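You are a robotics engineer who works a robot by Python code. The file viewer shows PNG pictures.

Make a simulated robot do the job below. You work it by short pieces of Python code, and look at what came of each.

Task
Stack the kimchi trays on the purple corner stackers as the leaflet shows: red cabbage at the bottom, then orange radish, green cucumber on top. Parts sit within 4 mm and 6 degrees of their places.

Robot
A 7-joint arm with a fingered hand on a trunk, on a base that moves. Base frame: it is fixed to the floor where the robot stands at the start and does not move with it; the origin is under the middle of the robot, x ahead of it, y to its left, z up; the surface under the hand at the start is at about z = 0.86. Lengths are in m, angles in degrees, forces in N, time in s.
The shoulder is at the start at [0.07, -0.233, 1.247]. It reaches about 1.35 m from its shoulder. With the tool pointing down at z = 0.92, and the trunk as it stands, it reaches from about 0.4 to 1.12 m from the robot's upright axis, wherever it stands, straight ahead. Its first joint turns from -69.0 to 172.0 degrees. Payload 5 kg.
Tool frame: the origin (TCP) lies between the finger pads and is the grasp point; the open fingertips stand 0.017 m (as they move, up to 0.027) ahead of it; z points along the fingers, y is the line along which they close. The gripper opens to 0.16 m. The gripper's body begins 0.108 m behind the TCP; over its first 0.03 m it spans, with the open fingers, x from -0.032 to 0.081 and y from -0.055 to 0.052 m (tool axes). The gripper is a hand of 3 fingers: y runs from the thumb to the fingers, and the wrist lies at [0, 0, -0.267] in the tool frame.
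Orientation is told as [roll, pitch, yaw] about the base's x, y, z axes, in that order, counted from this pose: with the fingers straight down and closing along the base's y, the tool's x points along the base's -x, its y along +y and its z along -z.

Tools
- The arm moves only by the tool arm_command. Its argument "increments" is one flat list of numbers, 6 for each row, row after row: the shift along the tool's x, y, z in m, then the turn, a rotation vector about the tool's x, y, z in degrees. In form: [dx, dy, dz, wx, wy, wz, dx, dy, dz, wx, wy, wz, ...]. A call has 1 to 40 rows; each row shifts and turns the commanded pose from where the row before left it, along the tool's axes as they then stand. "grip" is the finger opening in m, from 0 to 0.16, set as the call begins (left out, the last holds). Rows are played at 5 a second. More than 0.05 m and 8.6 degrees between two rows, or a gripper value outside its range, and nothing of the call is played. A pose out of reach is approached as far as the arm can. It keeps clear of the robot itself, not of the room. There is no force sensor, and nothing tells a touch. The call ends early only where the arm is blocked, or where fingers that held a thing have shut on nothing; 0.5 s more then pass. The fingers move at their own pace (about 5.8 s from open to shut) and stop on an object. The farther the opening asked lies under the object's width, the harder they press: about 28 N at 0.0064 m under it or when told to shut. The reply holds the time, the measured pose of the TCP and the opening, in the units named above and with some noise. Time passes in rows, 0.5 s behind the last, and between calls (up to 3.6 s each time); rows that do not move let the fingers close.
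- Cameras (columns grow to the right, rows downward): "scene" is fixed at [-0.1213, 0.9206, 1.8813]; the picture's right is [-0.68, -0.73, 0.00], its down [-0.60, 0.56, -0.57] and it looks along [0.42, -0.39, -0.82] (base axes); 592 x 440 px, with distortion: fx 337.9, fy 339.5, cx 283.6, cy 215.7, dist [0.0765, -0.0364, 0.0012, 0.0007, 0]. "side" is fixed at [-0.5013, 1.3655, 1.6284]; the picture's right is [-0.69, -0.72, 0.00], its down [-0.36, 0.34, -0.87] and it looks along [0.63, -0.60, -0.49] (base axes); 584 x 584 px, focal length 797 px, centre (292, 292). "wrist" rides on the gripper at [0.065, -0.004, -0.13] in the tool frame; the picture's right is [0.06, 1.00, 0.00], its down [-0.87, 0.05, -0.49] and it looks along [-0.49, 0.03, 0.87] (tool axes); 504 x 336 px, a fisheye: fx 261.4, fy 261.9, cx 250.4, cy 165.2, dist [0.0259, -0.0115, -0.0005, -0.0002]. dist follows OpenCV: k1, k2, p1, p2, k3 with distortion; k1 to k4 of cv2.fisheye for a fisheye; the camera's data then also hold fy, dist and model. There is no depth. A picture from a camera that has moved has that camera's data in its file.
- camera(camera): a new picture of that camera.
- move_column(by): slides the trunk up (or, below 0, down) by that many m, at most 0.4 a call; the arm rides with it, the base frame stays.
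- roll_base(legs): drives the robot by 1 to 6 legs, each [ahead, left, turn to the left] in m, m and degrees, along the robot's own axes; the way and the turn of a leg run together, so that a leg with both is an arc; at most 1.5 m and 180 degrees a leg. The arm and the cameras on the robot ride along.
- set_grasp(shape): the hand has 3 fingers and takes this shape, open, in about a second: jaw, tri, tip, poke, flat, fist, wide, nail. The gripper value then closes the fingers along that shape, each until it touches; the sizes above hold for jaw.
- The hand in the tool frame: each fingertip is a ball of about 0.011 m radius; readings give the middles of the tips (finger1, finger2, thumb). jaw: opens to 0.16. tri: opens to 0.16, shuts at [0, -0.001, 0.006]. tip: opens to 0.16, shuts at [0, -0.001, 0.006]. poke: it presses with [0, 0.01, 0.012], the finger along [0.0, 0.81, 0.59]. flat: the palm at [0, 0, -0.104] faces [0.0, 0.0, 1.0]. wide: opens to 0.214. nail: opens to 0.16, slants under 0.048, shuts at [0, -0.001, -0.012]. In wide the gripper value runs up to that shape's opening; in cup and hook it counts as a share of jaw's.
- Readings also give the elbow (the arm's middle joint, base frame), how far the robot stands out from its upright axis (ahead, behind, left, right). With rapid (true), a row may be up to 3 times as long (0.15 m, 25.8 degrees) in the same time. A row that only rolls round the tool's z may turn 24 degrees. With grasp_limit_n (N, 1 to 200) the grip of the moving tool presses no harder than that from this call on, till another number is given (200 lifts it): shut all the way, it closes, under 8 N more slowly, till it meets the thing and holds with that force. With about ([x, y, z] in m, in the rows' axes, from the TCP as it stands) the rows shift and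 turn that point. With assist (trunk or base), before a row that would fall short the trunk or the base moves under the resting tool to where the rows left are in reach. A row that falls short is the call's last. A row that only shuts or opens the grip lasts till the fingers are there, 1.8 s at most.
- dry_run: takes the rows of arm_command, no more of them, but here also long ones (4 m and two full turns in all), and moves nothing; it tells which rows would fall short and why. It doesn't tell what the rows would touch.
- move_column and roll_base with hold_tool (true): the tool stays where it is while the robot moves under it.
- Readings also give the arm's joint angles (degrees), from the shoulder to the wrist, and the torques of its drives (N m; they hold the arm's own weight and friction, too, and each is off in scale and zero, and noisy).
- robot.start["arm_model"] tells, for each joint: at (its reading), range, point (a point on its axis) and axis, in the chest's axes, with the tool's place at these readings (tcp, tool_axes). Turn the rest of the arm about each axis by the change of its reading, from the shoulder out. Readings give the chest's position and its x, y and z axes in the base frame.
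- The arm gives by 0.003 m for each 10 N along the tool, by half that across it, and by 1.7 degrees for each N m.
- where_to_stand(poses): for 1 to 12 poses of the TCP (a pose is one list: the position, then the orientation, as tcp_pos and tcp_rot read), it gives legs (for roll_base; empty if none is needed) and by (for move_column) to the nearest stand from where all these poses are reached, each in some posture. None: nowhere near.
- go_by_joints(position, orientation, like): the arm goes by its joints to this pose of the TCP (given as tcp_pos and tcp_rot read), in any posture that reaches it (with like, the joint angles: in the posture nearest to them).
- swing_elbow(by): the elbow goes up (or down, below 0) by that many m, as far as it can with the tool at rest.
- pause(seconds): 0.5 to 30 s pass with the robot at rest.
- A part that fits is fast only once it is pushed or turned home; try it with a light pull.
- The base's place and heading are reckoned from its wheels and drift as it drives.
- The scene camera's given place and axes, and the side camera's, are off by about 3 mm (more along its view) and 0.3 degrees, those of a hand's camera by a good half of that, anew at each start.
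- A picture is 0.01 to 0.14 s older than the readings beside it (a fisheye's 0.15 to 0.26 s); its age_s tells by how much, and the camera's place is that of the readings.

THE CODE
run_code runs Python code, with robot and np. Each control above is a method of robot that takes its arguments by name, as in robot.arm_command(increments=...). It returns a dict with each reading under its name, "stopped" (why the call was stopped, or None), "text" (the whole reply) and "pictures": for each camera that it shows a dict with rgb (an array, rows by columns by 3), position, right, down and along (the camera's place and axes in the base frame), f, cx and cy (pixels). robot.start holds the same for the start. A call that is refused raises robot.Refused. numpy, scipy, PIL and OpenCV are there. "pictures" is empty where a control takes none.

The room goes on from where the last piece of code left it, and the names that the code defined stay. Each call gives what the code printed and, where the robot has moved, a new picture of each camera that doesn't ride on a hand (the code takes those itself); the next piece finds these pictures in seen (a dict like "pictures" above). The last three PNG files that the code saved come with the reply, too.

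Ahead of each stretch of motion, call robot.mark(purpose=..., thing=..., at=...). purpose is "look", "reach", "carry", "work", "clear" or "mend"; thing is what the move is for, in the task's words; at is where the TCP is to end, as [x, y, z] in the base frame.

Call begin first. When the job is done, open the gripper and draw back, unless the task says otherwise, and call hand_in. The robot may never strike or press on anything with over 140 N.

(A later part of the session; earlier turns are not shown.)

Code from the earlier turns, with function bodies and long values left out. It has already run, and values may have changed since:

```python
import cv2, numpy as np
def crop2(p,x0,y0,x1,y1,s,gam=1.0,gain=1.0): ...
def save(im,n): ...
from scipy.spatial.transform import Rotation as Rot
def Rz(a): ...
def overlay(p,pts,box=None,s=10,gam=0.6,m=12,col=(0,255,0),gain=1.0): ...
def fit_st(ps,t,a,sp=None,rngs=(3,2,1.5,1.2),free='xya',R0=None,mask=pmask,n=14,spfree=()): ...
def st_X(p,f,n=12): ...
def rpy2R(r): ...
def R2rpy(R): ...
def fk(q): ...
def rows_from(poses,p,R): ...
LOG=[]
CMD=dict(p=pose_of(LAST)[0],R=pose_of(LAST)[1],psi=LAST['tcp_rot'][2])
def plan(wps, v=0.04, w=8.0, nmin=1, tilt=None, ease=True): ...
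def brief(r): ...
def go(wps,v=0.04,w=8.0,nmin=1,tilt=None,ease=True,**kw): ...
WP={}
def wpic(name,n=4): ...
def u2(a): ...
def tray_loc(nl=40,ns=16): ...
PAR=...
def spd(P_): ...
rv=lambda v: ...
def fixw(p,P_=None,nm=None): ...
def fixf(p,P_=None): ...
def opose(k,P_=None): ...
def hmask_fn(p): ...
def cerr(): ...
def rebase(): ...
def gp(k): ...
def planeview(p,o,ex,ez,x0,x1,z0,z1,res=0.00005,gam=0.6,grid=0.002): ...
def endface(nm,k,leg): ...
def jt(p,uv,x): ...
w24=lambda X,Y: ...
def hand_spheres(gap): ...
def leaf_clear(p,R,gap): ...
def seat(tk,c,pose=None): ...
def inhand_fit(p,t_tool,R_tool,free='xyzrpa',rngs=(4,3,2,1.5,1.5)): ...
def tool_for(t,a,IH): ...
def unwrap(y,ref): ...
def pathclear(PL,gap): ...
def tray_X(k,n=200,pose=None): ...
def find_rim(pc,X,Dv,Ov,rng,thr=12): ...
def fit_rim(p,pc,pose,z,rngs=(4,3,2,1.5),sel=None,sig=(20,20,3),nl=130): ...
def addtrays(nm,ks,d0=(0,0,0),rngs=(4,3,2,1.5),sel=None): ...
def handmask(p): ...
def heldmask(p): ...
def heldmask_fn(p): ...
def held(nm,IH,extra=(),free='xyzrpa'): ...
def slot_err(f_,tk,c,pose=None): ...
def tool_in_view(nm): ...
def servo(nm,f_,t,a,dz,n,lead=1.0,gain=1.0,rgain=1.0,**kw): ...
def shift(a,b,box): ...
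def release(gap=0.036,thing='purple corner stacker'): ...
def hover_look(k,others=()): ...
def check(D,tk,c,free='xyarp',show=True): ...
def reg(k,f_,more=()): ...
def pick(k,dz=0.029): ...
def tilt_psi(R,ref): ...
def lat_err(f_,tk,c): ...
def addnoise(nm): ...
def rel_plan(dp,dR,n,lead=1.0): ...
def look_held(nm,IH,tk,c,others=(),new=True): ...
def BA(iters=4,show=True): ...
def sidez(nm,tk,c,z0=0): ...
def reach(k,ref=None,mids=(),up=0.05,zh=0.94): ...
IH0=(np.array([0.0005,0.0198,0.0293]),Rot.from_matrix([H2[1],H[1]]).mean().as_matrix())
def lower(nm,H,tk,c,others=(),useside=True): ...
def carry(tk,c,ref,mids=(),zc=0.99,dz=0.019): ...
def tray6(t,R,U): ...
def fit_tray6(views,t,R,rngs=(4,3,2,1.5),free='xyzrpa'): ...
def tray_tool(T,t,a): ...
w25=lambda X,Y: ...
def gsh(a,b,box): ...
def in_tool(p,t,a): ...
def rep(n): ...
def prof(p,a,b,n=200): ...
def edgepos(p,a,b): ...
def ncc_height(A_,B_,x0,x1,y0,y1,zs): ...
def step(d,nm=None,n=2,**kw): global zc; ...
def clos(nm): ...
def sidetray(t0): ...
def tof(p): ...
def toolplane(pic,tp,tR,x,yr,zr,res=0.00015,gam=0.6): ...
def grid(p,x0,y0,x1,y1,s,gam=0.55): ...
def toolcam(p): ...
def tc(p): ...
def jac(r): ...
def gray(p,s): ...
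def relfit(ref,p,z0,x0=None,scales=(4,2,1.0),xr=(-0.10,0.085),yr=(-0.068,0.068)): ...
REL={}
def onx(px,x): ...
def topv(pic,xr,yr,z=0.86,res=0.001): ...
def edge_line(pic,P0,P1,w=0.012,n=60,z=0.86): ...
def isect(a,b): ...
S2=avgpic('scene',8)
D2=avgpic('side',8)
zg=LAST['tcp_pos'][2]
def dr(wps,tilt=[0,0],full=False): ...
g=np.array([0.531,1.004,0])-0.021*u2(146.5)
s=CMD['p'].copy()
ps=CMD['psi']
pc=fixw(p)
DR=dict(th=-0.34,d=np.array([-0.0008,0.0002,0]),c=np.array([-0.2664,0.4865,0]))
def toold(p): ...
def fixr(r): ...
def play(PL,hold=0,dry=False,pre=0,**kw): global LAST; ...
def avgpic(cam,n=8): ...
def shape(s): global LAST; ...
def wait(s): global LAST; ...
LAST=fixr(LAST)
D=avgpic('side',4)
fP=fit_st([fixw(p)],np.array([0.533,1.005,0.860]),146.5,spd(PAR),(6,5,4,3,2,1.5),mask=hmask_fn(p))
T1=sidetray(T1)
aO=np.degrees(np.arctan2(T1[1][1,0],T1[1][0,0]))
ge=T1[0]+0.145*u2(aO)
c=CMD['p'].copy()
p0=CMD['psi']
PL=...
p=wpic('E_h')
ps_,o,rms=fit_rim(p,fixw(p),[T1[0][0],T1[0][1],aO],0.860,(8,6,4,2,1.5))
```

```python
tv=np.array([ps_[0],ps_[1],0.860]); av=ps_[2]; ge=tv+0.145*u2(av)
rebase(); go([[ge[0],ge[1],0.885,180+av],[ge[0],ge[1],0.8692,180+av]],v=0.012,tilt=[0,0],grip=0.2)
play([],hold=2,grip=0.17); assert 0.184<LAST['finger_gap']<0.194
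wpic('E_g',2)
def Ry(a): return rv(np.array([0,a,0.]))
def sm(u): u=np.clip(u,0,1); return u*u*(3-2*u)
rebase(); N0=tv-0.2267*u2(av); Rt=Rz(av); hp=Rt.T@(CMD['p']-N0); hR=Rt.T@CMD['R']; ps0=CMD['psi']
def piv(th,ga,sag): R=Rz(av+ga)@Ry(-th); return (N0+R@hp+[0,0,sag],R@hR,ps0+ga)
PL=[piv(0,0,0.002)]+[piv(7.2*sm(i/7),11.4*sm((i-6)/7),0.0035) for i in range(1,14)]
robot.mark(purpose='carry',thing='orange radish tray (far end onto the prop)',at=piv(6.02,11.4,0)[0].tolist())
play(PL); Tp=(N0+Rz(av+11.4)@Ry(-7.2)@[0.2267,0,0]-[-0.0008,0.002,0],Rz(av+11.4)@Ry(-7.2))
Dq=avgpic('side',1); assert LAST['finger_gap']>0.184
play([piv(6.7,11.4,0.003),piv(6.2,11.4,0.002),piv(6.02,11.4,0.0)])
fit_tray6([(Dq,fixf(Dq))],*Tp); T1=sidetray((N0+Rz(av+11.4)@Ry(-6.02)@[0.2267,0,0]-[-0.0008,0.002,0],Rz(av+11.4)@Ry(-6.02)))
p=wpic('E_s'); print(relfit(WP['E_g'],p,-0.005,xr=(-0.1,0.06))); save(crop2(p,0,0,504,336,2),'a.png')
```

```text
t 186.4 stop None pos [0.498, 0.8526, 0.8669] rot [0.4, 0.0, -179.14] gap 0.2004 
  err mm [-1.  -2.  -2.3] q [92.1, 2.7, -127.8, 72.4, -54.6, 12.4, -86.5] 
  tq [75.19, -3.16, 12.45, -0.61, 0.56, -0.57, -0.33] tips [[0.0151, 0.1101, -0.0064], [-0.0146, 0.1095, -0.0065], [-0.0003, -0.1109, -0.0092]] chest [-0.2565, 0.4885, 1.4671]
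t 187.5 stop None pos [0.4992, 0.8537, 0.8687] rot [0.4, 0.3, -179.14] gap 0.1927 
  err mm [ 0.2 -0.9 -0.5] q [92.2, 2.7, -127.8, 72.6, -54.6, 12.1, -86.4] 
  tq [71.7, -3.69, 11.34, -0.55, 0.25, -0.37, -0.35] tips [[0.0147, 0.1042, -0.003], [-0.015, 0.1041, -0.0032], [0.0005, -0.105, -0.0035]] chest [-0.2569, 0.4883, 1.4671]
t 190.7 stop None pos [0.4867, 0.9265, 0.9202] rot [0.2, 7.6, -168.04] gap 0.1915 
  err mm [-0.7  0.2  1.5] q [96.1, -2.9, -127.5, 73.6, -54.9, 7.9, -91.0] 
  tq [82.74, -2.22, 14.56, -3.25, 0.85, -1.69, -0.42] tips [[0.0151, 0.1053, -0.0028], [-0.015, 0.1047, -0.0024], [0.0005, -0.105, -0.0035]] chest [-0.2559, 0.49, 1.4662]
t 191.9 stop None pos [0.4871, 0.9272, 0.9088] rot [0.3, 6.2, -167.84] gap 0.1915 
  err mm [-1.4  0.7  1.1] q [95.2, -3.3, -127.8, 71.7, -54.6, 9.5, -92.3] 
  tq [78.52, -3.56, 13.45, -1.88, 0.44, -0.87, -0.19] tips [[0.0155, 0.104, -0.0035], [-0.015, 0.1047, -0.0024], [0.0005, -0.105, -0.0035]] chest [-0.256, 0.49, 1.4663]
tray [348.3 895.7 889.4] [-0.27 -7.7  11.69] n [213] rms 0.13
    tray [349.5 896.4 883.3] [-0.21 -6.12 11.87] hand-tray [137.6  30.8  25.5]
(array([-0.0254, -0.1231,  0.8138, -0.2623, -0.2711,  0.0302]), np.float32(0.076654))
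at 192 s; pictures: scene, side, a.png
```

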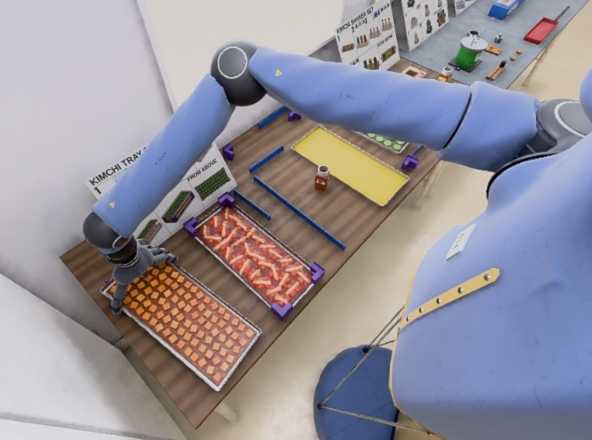

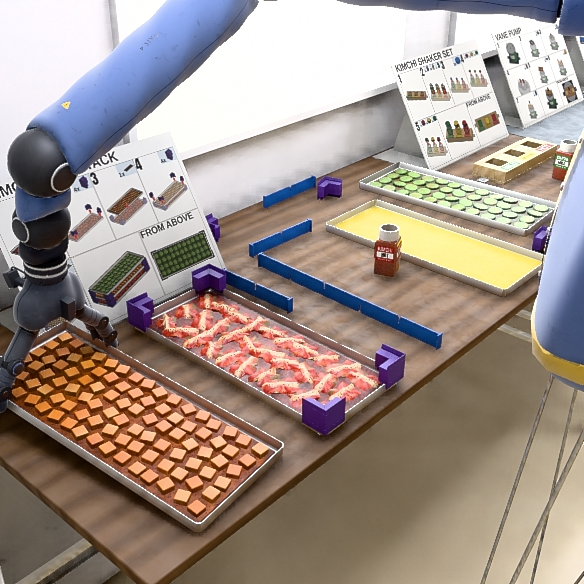

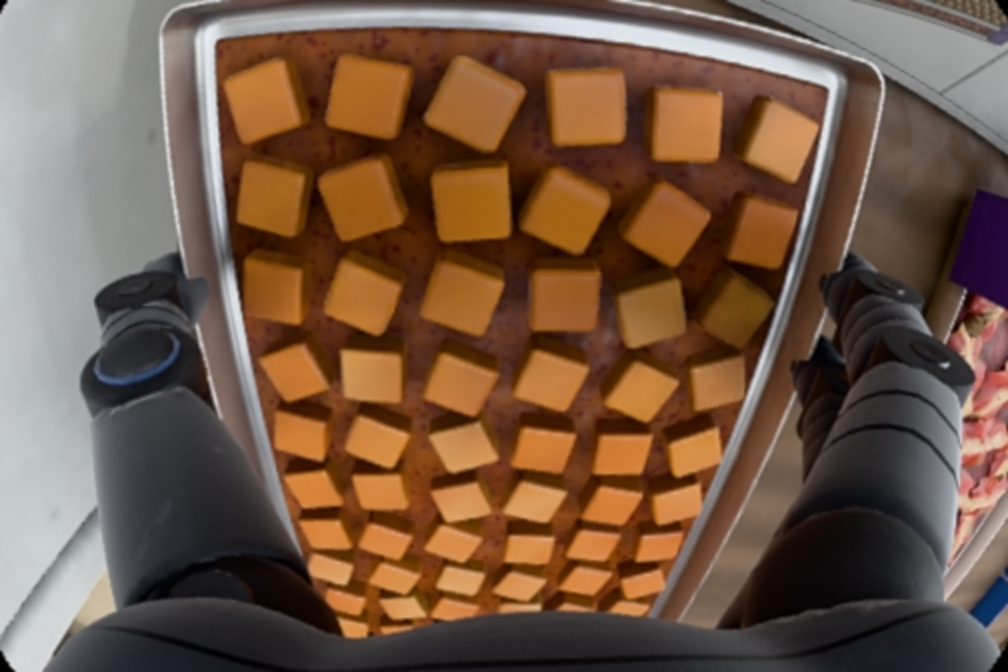

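```python
robot.mark(purpose='reach',thing='orange radish tray',at=(T1[0]+[0,0,0.002]).tolist())
play(rel_plan(np.array([0,0,-0.001]),np.eye(3),1),hold=2,grip=0.214)
T1=sidetray(T1); rebase()
OFF=np.array([-0.0008,0.002,0])
tgt=T1[0]+OFF+T1[1]@[0,0,0.0025]; Rg=T1[1]@rv(np.array([0.12,0,0]))@rpy2R([0,0,180])
def lin(p1,R1,n):
    p,R,ps=CMD['p'],CMD['R'],CMD['psi']; w=Rot.from_matrix(R1@R.T).as_rotvec(degrees=True); out=[]
    for i in range(1,n+1):
        u=sm(i/n); R2=rv(w*u)@R; out.append((p+(p1-p)*u,R2,unwrap(R2rpy(R2)[2],ps)))
    return out
print('move in tool',CMD['R'].T@(tgt-CMD['p']))
assert abs((CMD['R'].T@(tgt-CMD['p']))[1])<0.004
play(lin(tgt,Rg,7))
p=wpic('K0',6); print(relfit(WP['O_g'],p,-0.005,x0=[0,0,-8,0,0,0])); T1=sidetray(T1)
D=avgpic('side',4); save(crop2(p,0,0,504,336,2),'a.png'); save(crop2(D,0,280,300,540,4),'d.png')
```

```text
t 193.0 stop None pos [0.4878, 0.9267, 0.9071] rot [0.3, 6.1, -167.74] gap 0.2126 
  err mm [ 0.7 -0.5 -0.7] q [95.1, -3.4, -128.1, 71.5, -54.3, 9.7, -92.3] 
  tq [72.44, -2.14, 11.83, -1.76, 0.6, -0.79, -0.4] tips [[0.0145, 0.1171, -0.0112], [-0.0146, 0.1181, -0.0106], [0.0002, -0.1182, -0.0149]] chest [-0.2571, 0.4906, 1.4671]
    tray [349.7 896.3 883.1] [-0.28 -6.12 11.87] hand-tray [138.1  30.4  24. ]
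move in tool [-0.1436 -0.0018  0.0063]
t 194.9 stop None pos [0.3477, 0.8988, 0.8855] rot [0.0, 6.5, -168.44] gap 0.2116 
  err mm [-0.9  0.6 -0.1] q [94.6, -2.4, -125.5, 89.3, -55.8, -1.6, -78.3] 
  tq [66.58, -2.55, 12.92, 0.76, 0.35, -0.73, -0.35] tips [[0.015, 0.119, -0.0125], [-0.0154, 0.1196, -0.0117], [-0.0003, -0.1188, -0.0152]] chest [-0.2572, 0.4891, 1.4667]
(array([-0.0958,  0.1639, -9.022 ,  0.0107, -0.3199, -0.0541]), np.float32(0.07269166))
    tray [349.5 896.3 883.2] [-0.27 -6.11 11.85] hand-tray [-1.8  2.5  2.3]
at 195 s; pictures: scene, side, a.png, d.png
```

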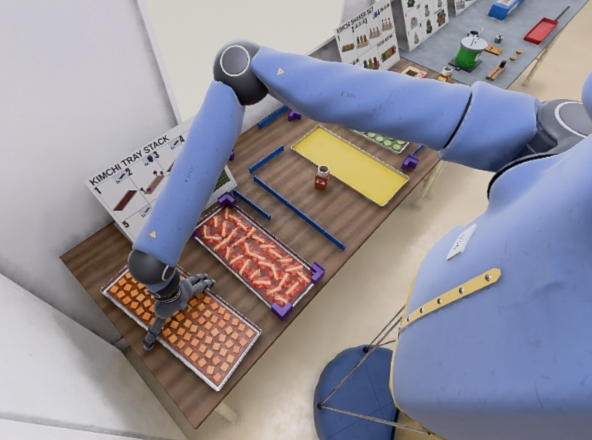

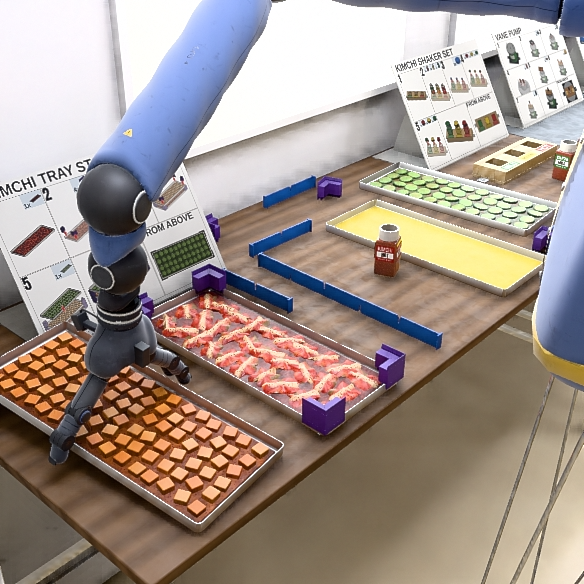

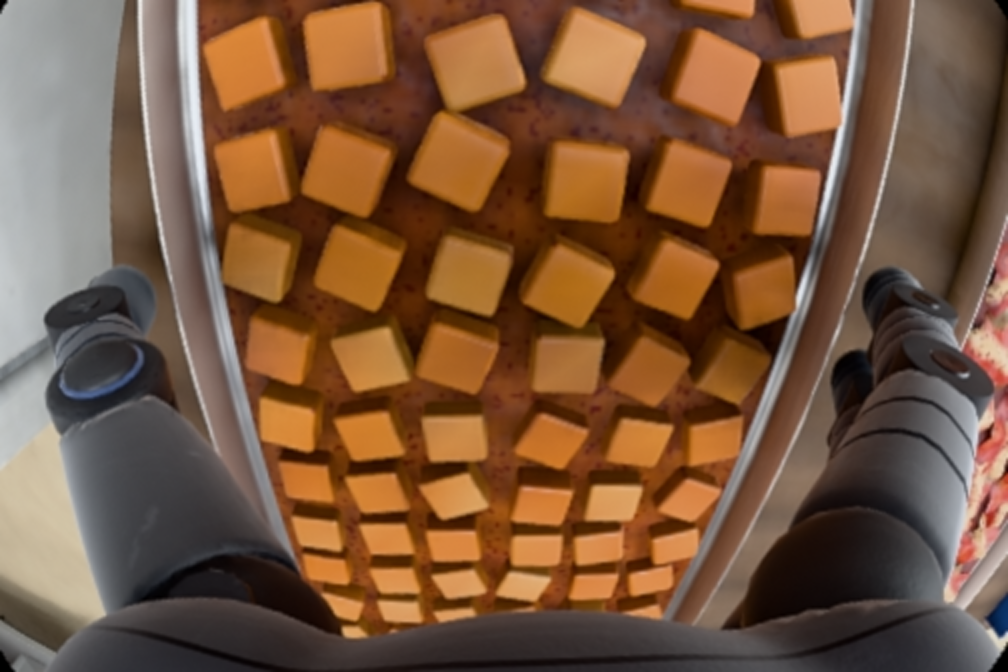

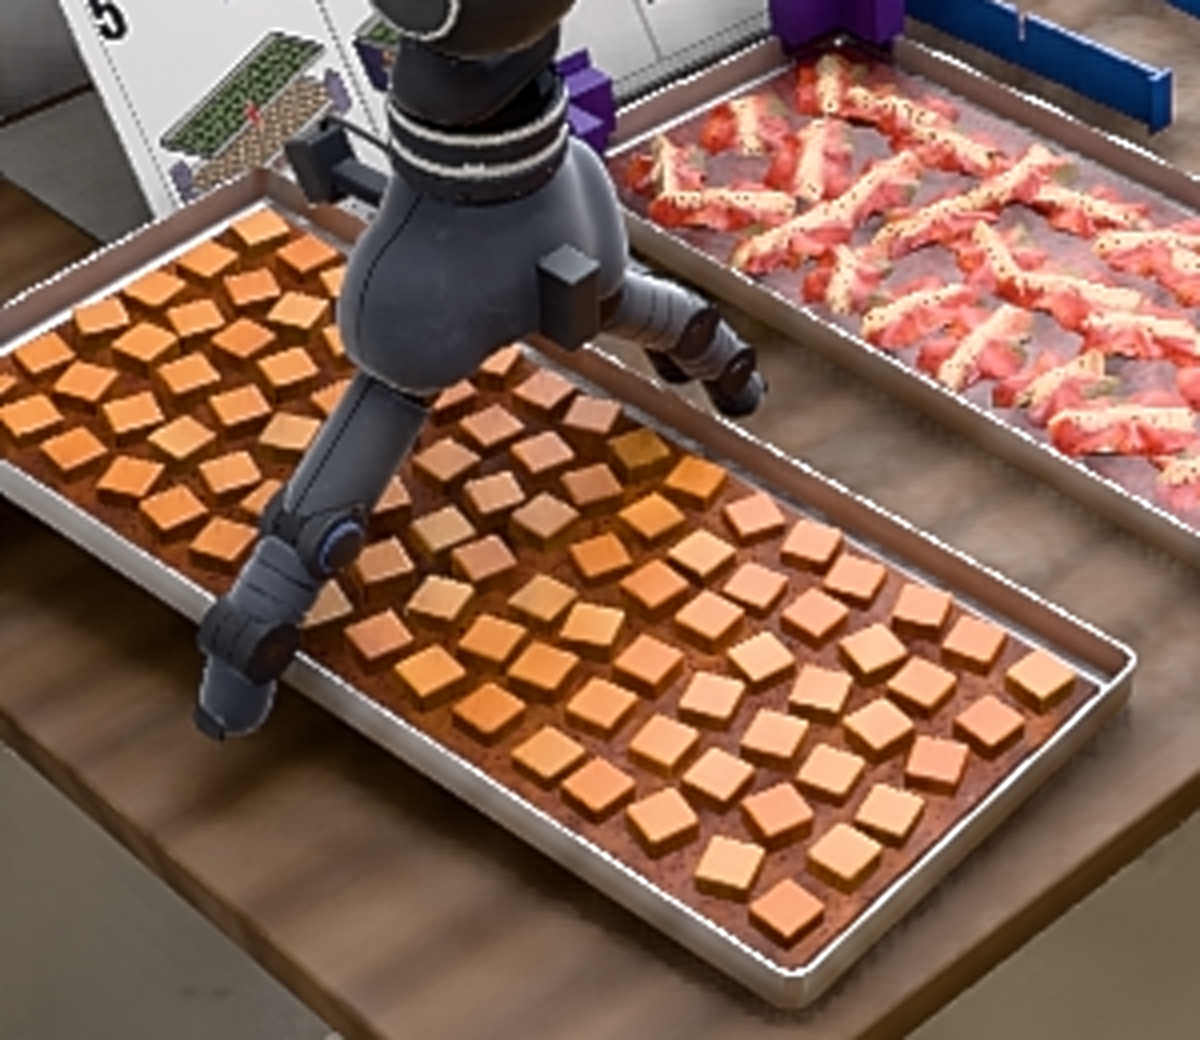

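```python
rebase(); play([(CMD['p']+CMD['R']@[-0.0008,0,-0.0004],CMD['R'],CMD['psi'])],grip=0.205)
p=wpic('K1',3); v,_=relfit(WP['O_g'],p,-0.005,x0=[0,0,-8,0,0,0]); print(np.round(v,2))
assert -0.3<v[0]<1.6 and -10.5<v[2]<-6.5
def chk(nm,x0=[0.5,0,-7.5,0,0,0]):
    p=wpic(nm,2); v,_=relfit(WP['O_g'],p,-0.005,x0=x0,scales=(3,1.2)); REL[nm]=v
    print('   ',nm,LAST['clock'],'xyz',np.round(v[:3],2),'rot',np.round(v[3:],2),'dz f1,f2,th',np.round([v[2]+np.radians(v[3])*y-np.radians(v[4])*x for x,y in((15,95),(-15,95),(0,-95))],2)); return v
play([],hold=2,grip=0.17); chk('K2')
robot.mark(purpose='carry',thing='orange radish tray',at=[0.366,0.614,0.911])
rebase(); PV=T1[0]+OFF+T1[1]@[0.2,0,0]; ax=T1[1][:,1]; hp0=CMD['p'].copy(); hR0=CMD['R'].copy(); ps0=CMD['psi']
def lev(th,sag): R=rv(ax*th); return (PV+R@(hp0-PV)+[0,0,sag],R@hR0,ps0)
play([lev(0,0.002),lev(0,0.0035),lev(0.4,0.004),lev(0.9,0.004),lev(1.3,0.004)]); chk('K3'); Tq=sidetray(T1)
wait(1.5); chk('K4'); Tq=sidetray(Tq)
save(crop2(WP['K4'],0,0,504,336,2),'a.png')
```

```text
t 196.0 stop None pos [0.3479, 0.8988, 0.8857] rot [0.0, 6.4, -168.44] gap 0.2006 
  err mm [ 1.   0.2 -0.1] q [94.7, -2.4, -125.5, 89.3, -55.8, -1.5, -78.4] 
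  tq [66.44, -2.22, 13.08, 1.12, 0.48, -0.87, -0.33] tips [[0.0138, 0.1107, -0.0072], [-0.0147, 0.1118, -0.0076], [0.0, -0.112, -0.0088]] chest [-0.2572, 0.489, 1.4667]
[ 0.37  1.04 -8.74  0.08 -0.16 -0.01]
t 197.2 stop None pos [0.3478, 0.8994, 0.8861] rot [0.3, 6.4, -168.54] gap 0.1928 
  err mm [0.9 0.8 0.3] q [94.7, -2.5, -125.5, 89.2, -56.0, -1.3, -78.3] 
  tq [64.27, -3.56, 12.9, 0.75, 0.81, -0.88, -0.37] tips [[0.0155, 0.105, -0.0034], [-0.0149, 0.1062, -0.004], [-0.0008, -0.1069, -0.0054]] chest [-0.2575, 0.4886, 1.4667]
    K2 197.2 xyz [ 0.26 -0.16 -7.83] rot [ 0.15 -0.14 -0.05] dz f1,f2,th [-7.54 -7.61 -8.08]
t 198.7 stop None pos [0.3465, 0.8983, 0.8887] rot [0.1, 5.3, -168.34] gap 0.1923 
  err mm [-0.9 -1.  -5.9] q [94.8, -2.3, -125.4, 89.3, -55.5, -0.3, -78.7] 
  tq [79.6, -1.6, 17.11, 0.29, 0.36, -1.12, -0.41] tips [[0.0155, 0.105, -0.0034], [-0.0154, 0.1042, -0.0034], [-0.0008, -0.1069, -0.0054]] chest [-0.2555, 0.4901, 1.4676]
    K3 198.7 xyz [ 0.29 -0.44 -6.91] rot [ 0.34  0.6  -0.02] dz f1,f2,th [-6.51 -6.19 -7.47]
    tray [347.9 897.9 884.9] [ 0.09 -5.62 11.93] hand-tray [-1.4  0.4  3.8]
t 200.2 [0.3468, 0.8987, 0.8888] 0.1923 [79.66, -1.43, 16.86]
    K4 200.2 xyz [ 0.29 -0.45 -6.88] rot [ 0.35  0.62 -0.03] dz f1,f2,th [-6.47 -6.14 -7.46]
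    tray [348.2 898.4 884.9] [-0.04 -5.63 11.92] hand-tray [-1.4  0.3  3.9]
at 200 s; pictures: scene, side, a.png
```

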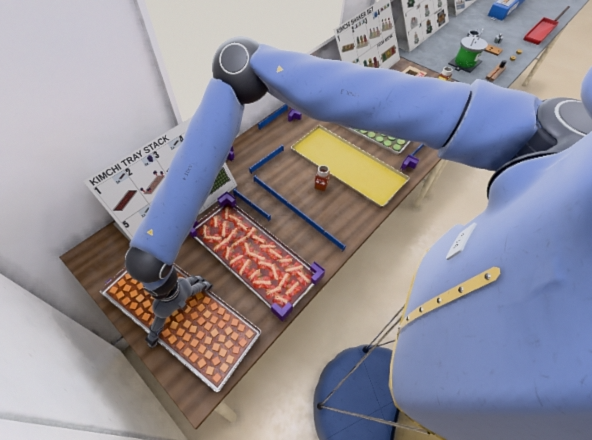

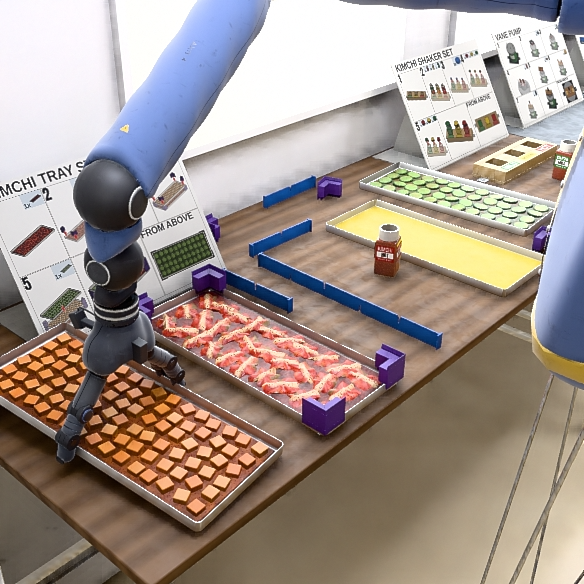

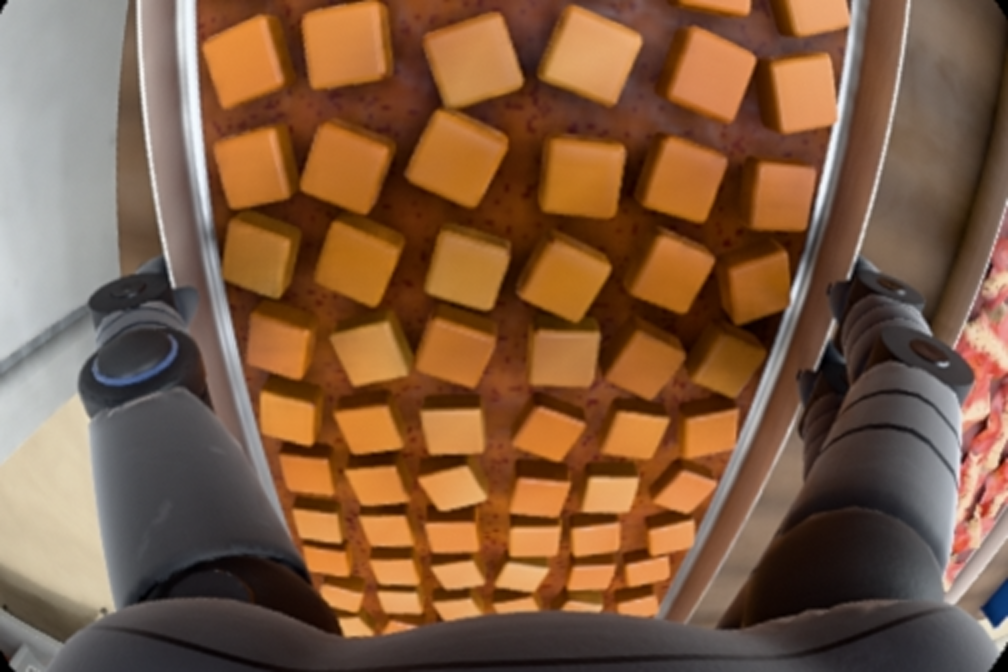

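```python
Tr=fit_tray6([(D2,fixf(D2))],opose('tR')[0],Rz(4.38)); TG=np.array([Tr[0][0]+0.0006,Tr[0][1]-0.0003,Tr[0][2]+0.04736]); print(TG)
v=chk('K5'); assert v[2]<-6.3
rebase(); p0,R0,ps0=CMD['p'].copy(),CMD['R'].copy(),CMD['psi']
p1=np.array([TG[0]-0.0005,TG[1]+0.0005,0.929+0.004]); R1=rv(np.array([0.1,0,0]))@rpy2R([0,0,184.2])
tl0,_=tilt_psi(R0,ps0); tl1,_=tilt_psi(R1,184.2); PL=[]
for i in range(1,17):
    a=sm(i/9); b=sm((i-6)/10); ps=ps0+(184.2-ps0)*b; tl=tl0+(tl1-tl0)*min(1,a*1.7)
    PL.append((p0+(p1-p0)*[b,b,a],rv(np.r_[tl,0])@rpy2R([0,0,ps]),ps))
play(PL); v=chk('K6')
Tq=sidetray((np.array(LAST['tcp_pos'])-[0,0,0.0107+v[2]*1e-3],Rz(4.38)))
def cerr6(T,TG,a=4.38):
    U=np.array([[1,1],[-1,1],[-1,-1],[1,-1]])*0.5; e=(tray6(T[0],T[1],U)-tray6(TG,Rz(a),U))@Rz(a); print('    corner err FL,NL,NR,FR',np.round(e*1e3,1).tolist()); return e
e=cerr6(Tq,TG)
D=avgpic('side',4); save(overlay(fixf(D),tray6(*Tq,tray_loc(60,24)[0]),box=(100,200,440,460),s=4,gam=0.9),'d.png'); save(crop2(WP['K6'],0,0,504,336,2),'a.png')
```

```text
tray [365.5 614.5 860.6] [-0.01  0.03  4.37] n [206] rms 0.1
[0.3661 0.6142 0.908 ]
    K5 200.2 xyz [ 0.29 -0.45 -6.88] rot [ 0.35  0.62 -0.03] dz f1,f2,th [-6.46 -6.13 -7.46]
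t 203.8 stop None pos [0.3653, 0.6146, 0.9384] rot [-0.3, -0.2, -175.94] gap 0.1934 
  err mm [-0.3 -0.1  5.4] q [99.8, 27.4, -126.1, 115.5, -57.7, -5.2, -78.9] 
  tq [70.79, -5.39, 16.54, 3.46, 0.56, -0.38, -0.28] tips [[0.0155, 0.105, -0.0034], [-0.0154, 0.1042, -0.0034], [0.0004, -0.1059, -0.0048]] chest [-0.2563, 0.4852, 1.4654]
    K6 203.8 xyz [ 0.41 -0.15 -6.91] rot [ 0.48  0.11 -0.03] dz f1,f2,th [-6.15 -6.09 -7.7 ]
    tray [365.  614.1 934.6] [ 0.67 -0.34  4.32] hand-tray [0.3 0.5 3.8]
    corner err FL,NL,NR,FR [[-1.1, -0.4, 29.0], [-1.1, 0.0, 26.4], [-1.3, 0.0, 24.2], [-1.3, -0.4, 26.8]]
at 204 s; pictures: scene, side, d.png, a.png
```

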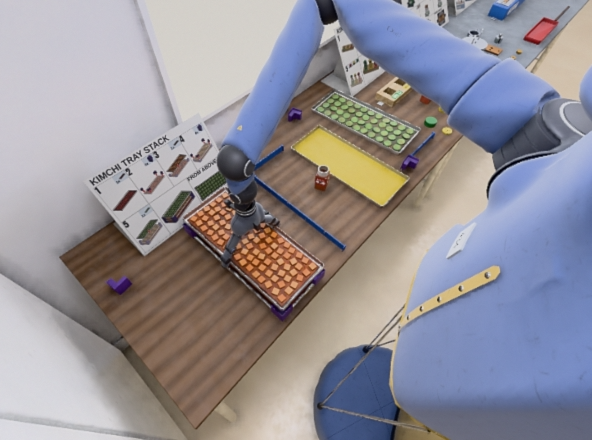

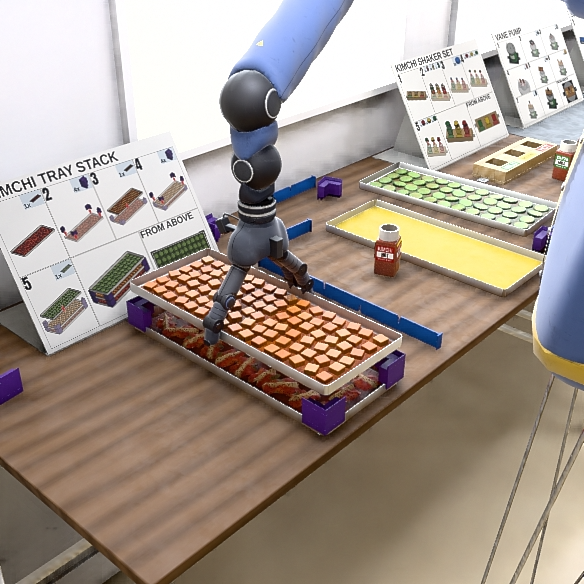

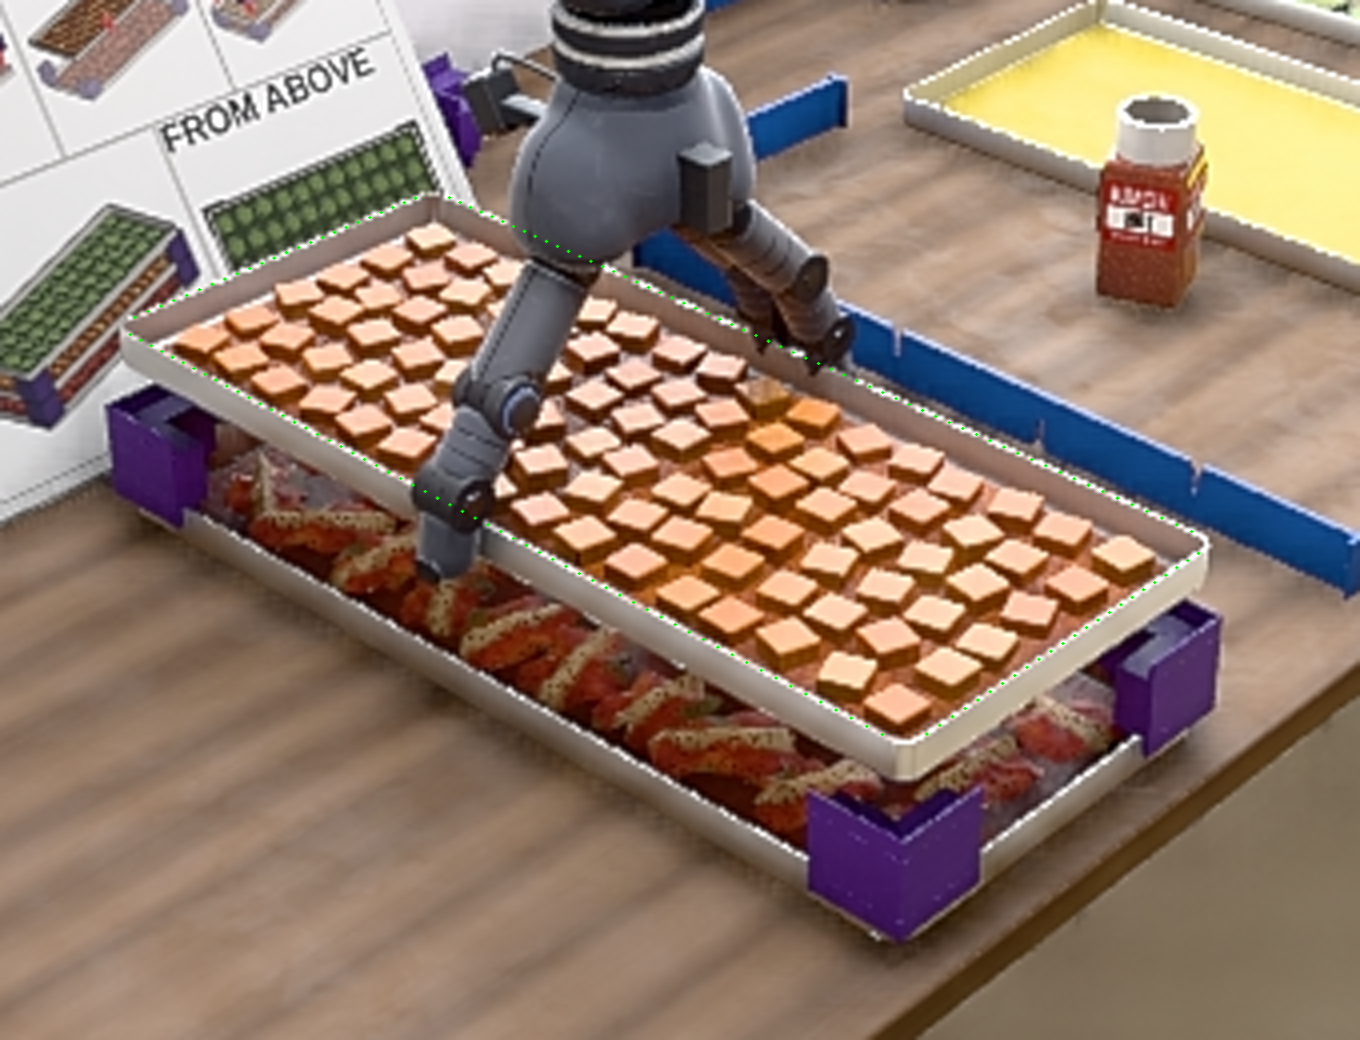

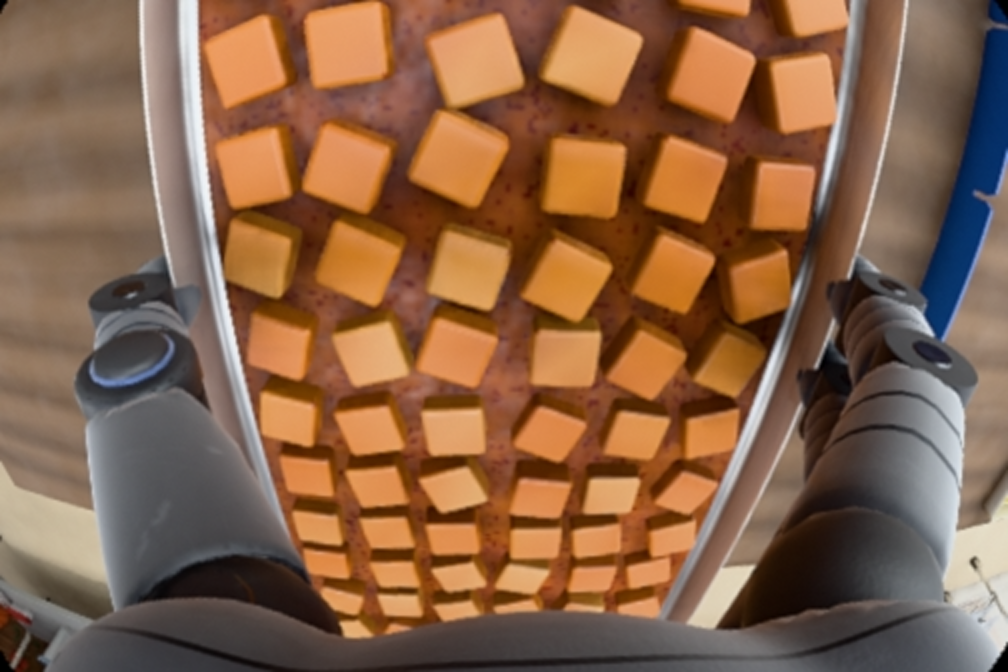

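```python
def tray_move(T,TG,dz,n,a=4.38,gain=1.0,lead=1.0):
    rebase(); dR=rv(gain*Rot.from_matrix(Rz(a)@T[1].T).as_rotvec(degrees=True)); dp=(TG+[0,0,dz]-T[0])*[gain,gain,1]
    p,R,ps=CMD['p'],CMD['R'],CMD['psi']; w=Rot.from_matrix(dR).as_rotvec(degrees=True); PL=[]
    for i in range(1,n+1):
        s=sm(i/n); u=sm(i/n/lead); R2=rv(w*u)@R; PL.append((p+dp*[u,u,s],R2,unwrap(R2rpy(R2)[2],ps)))
    play(PL); return (T[0]+dp,dR@T[1])
Tq=sidetray(tray_move(Tq,TG,0.0125,5)); e=cerr6(Tq,TG); chk('K7')
assert np.abs(e[:,:2]).max()<0.0019
Tq=tray_move(Tq,TG,-0.0045,6,gain=0.6,lead=0.4); Tq=sidetray((TG,Rz(4.38))); e=cerr6(Tq,TG); chk('K8')
D=avgpic('side',6); save(crop2(D,100,200,440,460,4),'d.png')
```

```text
t 205.3 stop None pos [0.3671, 0.6141, 0.9236] rot [0.6, -0.3, -175.84] gap 0.1934 
  err mm [ 0.7 -0.6 -0.7] q [96.5, 27.9, -123.3, 113.8, -60.5, -6.4, -80.2] 
  tq [70.66, -4.87, 16.89, 3.96, 0.48, -0.59, -0.27] tips [[0.0155, 0.105, -0.0034], [-0.0154, 0.1042, -0.0034], [0.0004, -0.1059, -0.0048]] chest [-0.2554, 0.4858, 1.4662]
    tray [366.  615.5 921.8] [-0.09  0.19  4.32] hand-tray [ 1.1 -1.4  1.8]
    corner err FL,NL,NR,FR [[0.2, 1.1, 12.9], [0.2, 1.6, 14.4], [0.0, 1.6, 14.7], [0.0, 1.1, 13.2]]
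    K7 205.3 xyz [ 0.44 -0.2  -6.88] rot [ 0.49  0.34 -0.02] dz f1,f2,th [-6.15 -5.98 -7.69]
t 206.6 stop None pos [0.3678, 0.6145, 0.9109] rot [0.5, -0.2, -175.84] gap 0.194 
  err mm [0.7 1.2 5.6] q [95.3, 27.7, -123.6, 112.9, -59.9, -7.2, -80.9] 
  tq [62.14, -4.73, 14.82, 4.33, 1.13, -0.42, -0.35] tips [[0.0153, 0.1052, -0.0041], [-0.0153, 0.1065, -0.0035], [0.0004, -0.1059, -0.0048]] chest [-0.2572, 0.486, 1.4674]
    tray [366.4 614.8 908.9] [-0.08 -0.01  4.33] hand-tray [ 1.4 -0.3  2. ]
    corner err FL,NL,NR,FR [[0.5, 0.4, 0.9], [0.5, 0.8, 0.8], [0.3, 0.8, 1.1], [0.3, 0.4, 1.1]]
    K8 206.6 xyz [ 0.41 -0.28 -7.2 ] rot [ 0.5   0.39 -0.03] dz f1,f2,th [-6.46 -6.26 -8.03]
at 207 s; pictures: scene, side, d.png
```

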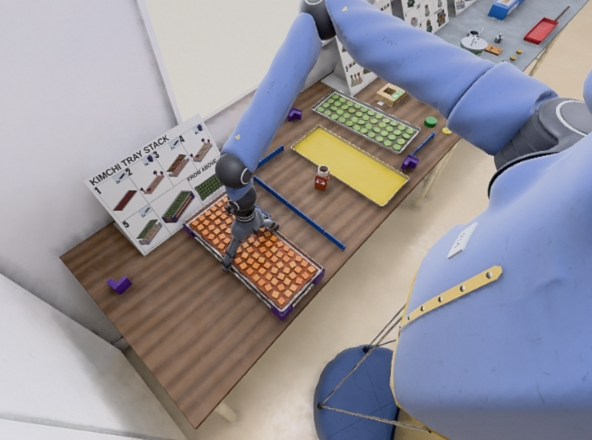

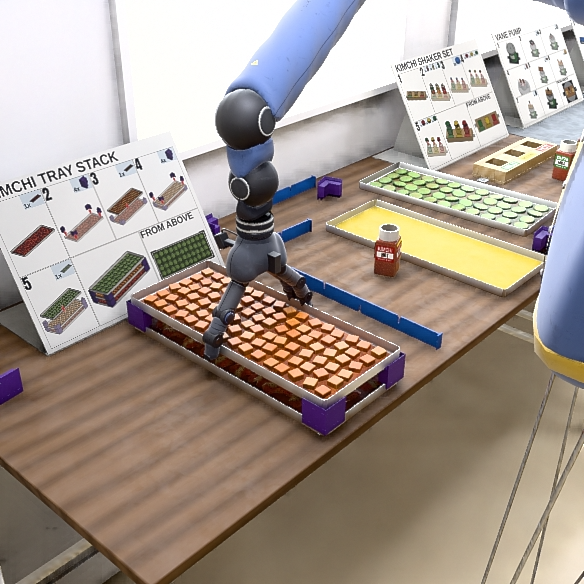

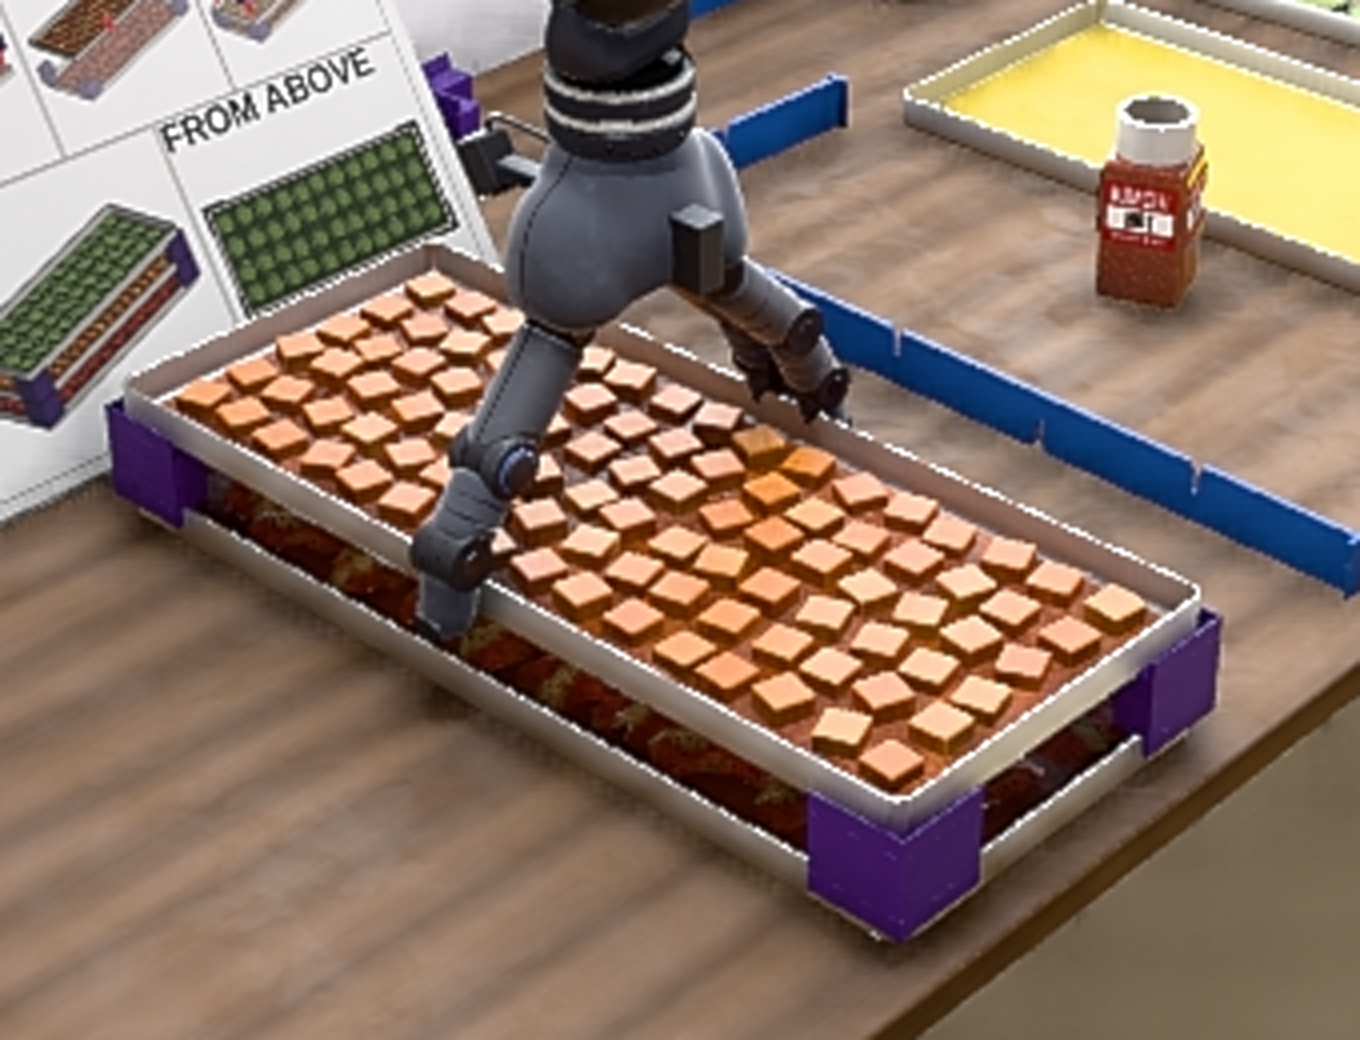

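```python
rebase(); robot.mark(purpose='clear',thing='orange radish tray',at=(CMD['p']+[0,0,0.05]).tolist())
play(rel_plan(np.array([0,0,0.001]),np.eye(3),1),hold=2,grip=0.214)
TO=sidetray((TG,Rz(4.38))); e=cerr6(TO,TG); wpic('K9')
D=avgpic('side',8); fD=fit_st([fixf(avgpic('scene',8))],fP['t'],fP['a'],spd(PAR),(2,1.5,1.2),free='xya',n=20); print(fD['t'],fD['a'],fD['rms'])
for nm,w in[('A',[0.776,0.027,0.888,245.7]),('H',[0.25,-0.104,0.888,235.4]),('C',[0.788,0.392,0.888,-33]),('D',[0.55,0.993,0.886,57]),('Gend',[0.40,-0.207,0.868,187.7]),('Gend2',[0.33,-0.216,0.89,187.7])]:
    w=np.array(w); print(nm,dr([[0.37,0.61,1.03,184],w+[0,0,0.12,0],w],full=True))
print(LAST['joints allow a turn about the tool\'s z of'])
```

```text
t 207.6 stop None pos [0.3676, 0.6143, 0.907] rot [0.6, -0.3, -175.84] gap 0.2135 
  err mm [-0.2 -0.2 -4.9] q [94.9, 27.7, -123.7, 112.6, -59.8, -7.4, -81.1] 
  tq [61.16, -4.05, 13.14, 4.08, 0.54, -0.61, -0.29] tips [[0.0152, 0.1167, -0.0106], [-0.0152, 0.119, -0.0116], [-0.0004, -0.1174, -0.0143]] chest [-0.2572, 0.4862, 1.4671]
    tray [366.2 615.  909.2] [-0.04  0.01  4.33] hand-tray [ 1.4 -0.7 -2.2]
    corner err FL,NL,NR,FR [[0.2, 0.6, 1.1], [0.2, 1.0, 1.1], [0.1, 1.0, 1.3], [0.1, 0.6, 1.2]]
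[0.5347 1.006  0.86  ] 145.76111418830806 0.32560633563592783
A would fall short: row 8, 9, 10, 11 (row 8: joint 3, 7 at its end (1 is at the shoulder); short by 0.048 m and 4.0 degrees; another posture of the arm reaches the last pose; with assist the robot looks for a place from which the rows are in reach) n=11
H would fall short: row 9, 10, 11 (row 9: joint 7 at its end (1 is at the shoulder); short by 0.073 m and 5.0 degrees; another posture of the arm reaches the last pose; with assist the robot looks for a place from which the rows are in reach) n=11
C ok
D ok
Gend ok
Gend2 ok
[260.0, -90.0]
at 208 s; pictures: scene, side
```

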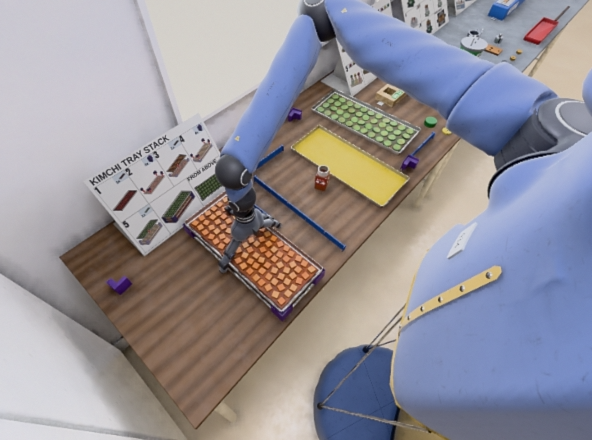

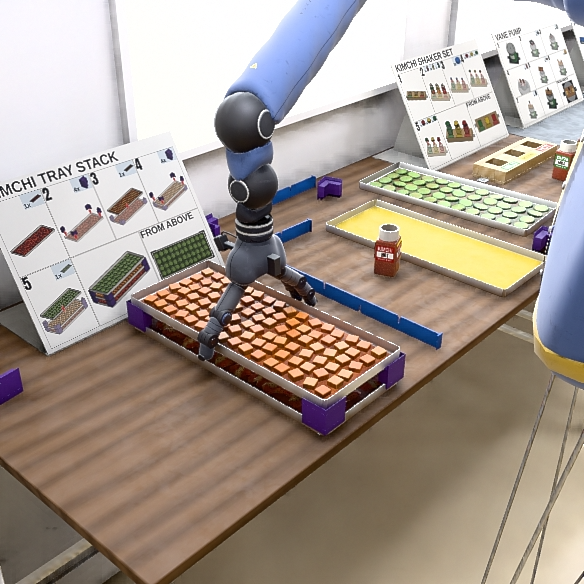

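```python
S=avgpic('scene',8); TO2=fit_tray6([(D,fixf(D)),(S,fixf(S))],TO[0],TO[1],(2,1.5,1.2)); Tr2=fit_tray6([(D2,fixf(D2)),(S2,fixf(S2))],Tr[0],Tr[1],(2,1.5,1.2))
g,psi=gp('A'); robot.mark(purpose='reach',thing='purple corner stacker',at=[g[0],g[1],0.89])
rebase(); c=CMD['p'].copy(); p0=CMD['psi']
go([[c[0],c[1],c[2]+0.04,p0],[c[0],c[1],1.0,p0],[0.42,0.53,1.03,125]],w=8.4,tilt=[0,0])
shape('jaw'); rebase()
PL=plan([[0.56,0.27,1.05,20],[g[0]-0.01,g[1]+0.01,1.03,psi+5],[g[0],g[1],0.99,psi],[g[0],g[1],0.945,psi]],w=8.4,tilt=[0,0])
assert pathclear(PL,0.04)>0.004
play(PL,grip=0.036); f=hover_look('A')
S3=avgpic('scene',8); D3=avgpic('side',8); TO2=fit_tray6([(D3,fixf(D3)),(S3,fixf(S3))],TO[0],TO[1],(2,1.5,1.2)); fit_tray6([(D3,fixf(D3))],TO[0],TO[1],(2,1.5,1.2))
save(np.hstack([check(D3,'tR',c_,free='xya') for c_ in('FL','NL','NR')]),'d.png')
```

```text
tray [366.8 614.7 908.8] [-0.08 -0.04  4.37] n [239, 202] rms 0.19
tray [366.2 614.  860.1] [-0.03  0.02  4.35] n [206, 203] rms 0.14
t 210.3 stop None pos [0.4205, 0.53, 1.03] rot [-0.2, -0.3, 125.26] gap 0.2133 
  err mm [0.5 0.  0. ] q [103.0, 41.2, -117.7, 118.1, -68.6, -0.4, -29.5] 
  tq [56.82, -7.11, 14.01, 2.58, 0.47, -0.39, -0.38] tips [[0.0151, 0.1184, -0.0109], [-0.0155, 0.1175, -0.0114], [-0.0002, -0.1195, -0.0149]] chest [-0.2573, 0.4832, 1.4661]
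t 211.2 jaw 0.1598 [0.4203, 0.53, 1.0302]
rows 33 leaflet 0.183 wall 0.0098
t 218.9 stop None pos [0.7747, 0.0235, 0.9494] rot [0.3, 0.1, -114.84] gap 0.037 
  err mm [-1.2 -3.9  4.4] q [89.9, 57.7, -115.2, 53.1, -68.8, 14.3, 134.5] 
  tq [55.34, -3.79, 11.43, -1.03, 0.51, -0.49, -0.38] tips [[0.0146, 0.0283, 0.0061], [-0.0151, 0.0282, 0.006], [-0.0002, -0.03, 0.0042]] chest [-0.2558, 0.4804, 1.4679]
A seen [0.7946 0.0205 0.8603] -24.7 d mm [-0.4  1.7  0. ] rms 0.41 172
tray [367.  614.6 908.7] [-0.05 -0.05  4.42] n [260, 250] rms 0.18
tray [366.4 614.8 908.9] [-0.05 -0.01  4.34] n [260] rms 0.11
FL slot err mm (corner, legx end, legy end; seat axes) [[0.3, 0.8, 0.0], [0.3, 0.5, 0.0], [0.5, 0.8, 0.0]] rot [ 0.    0.   -0.38] rms 0.33
NL slot err mm (corner, legx end, legy end; seat axes) [[-0.1, -0.3, 0.0], [-0.1, -0.1, 0.0], [-0.2, -0.3, 0.0]] rot [0.   0.   0.25] rms 0.43
NR slot err mm (corner, legx end, legy end; seat axes) [[1.3, 0.8, 0.0], [1.3, 1.1, 0.0], [1.0, 0.8, 0.0]] rot [0.   0.   0.42] rms 0.33
at 219 s; pictures: scene, side, a.png, d.png
```

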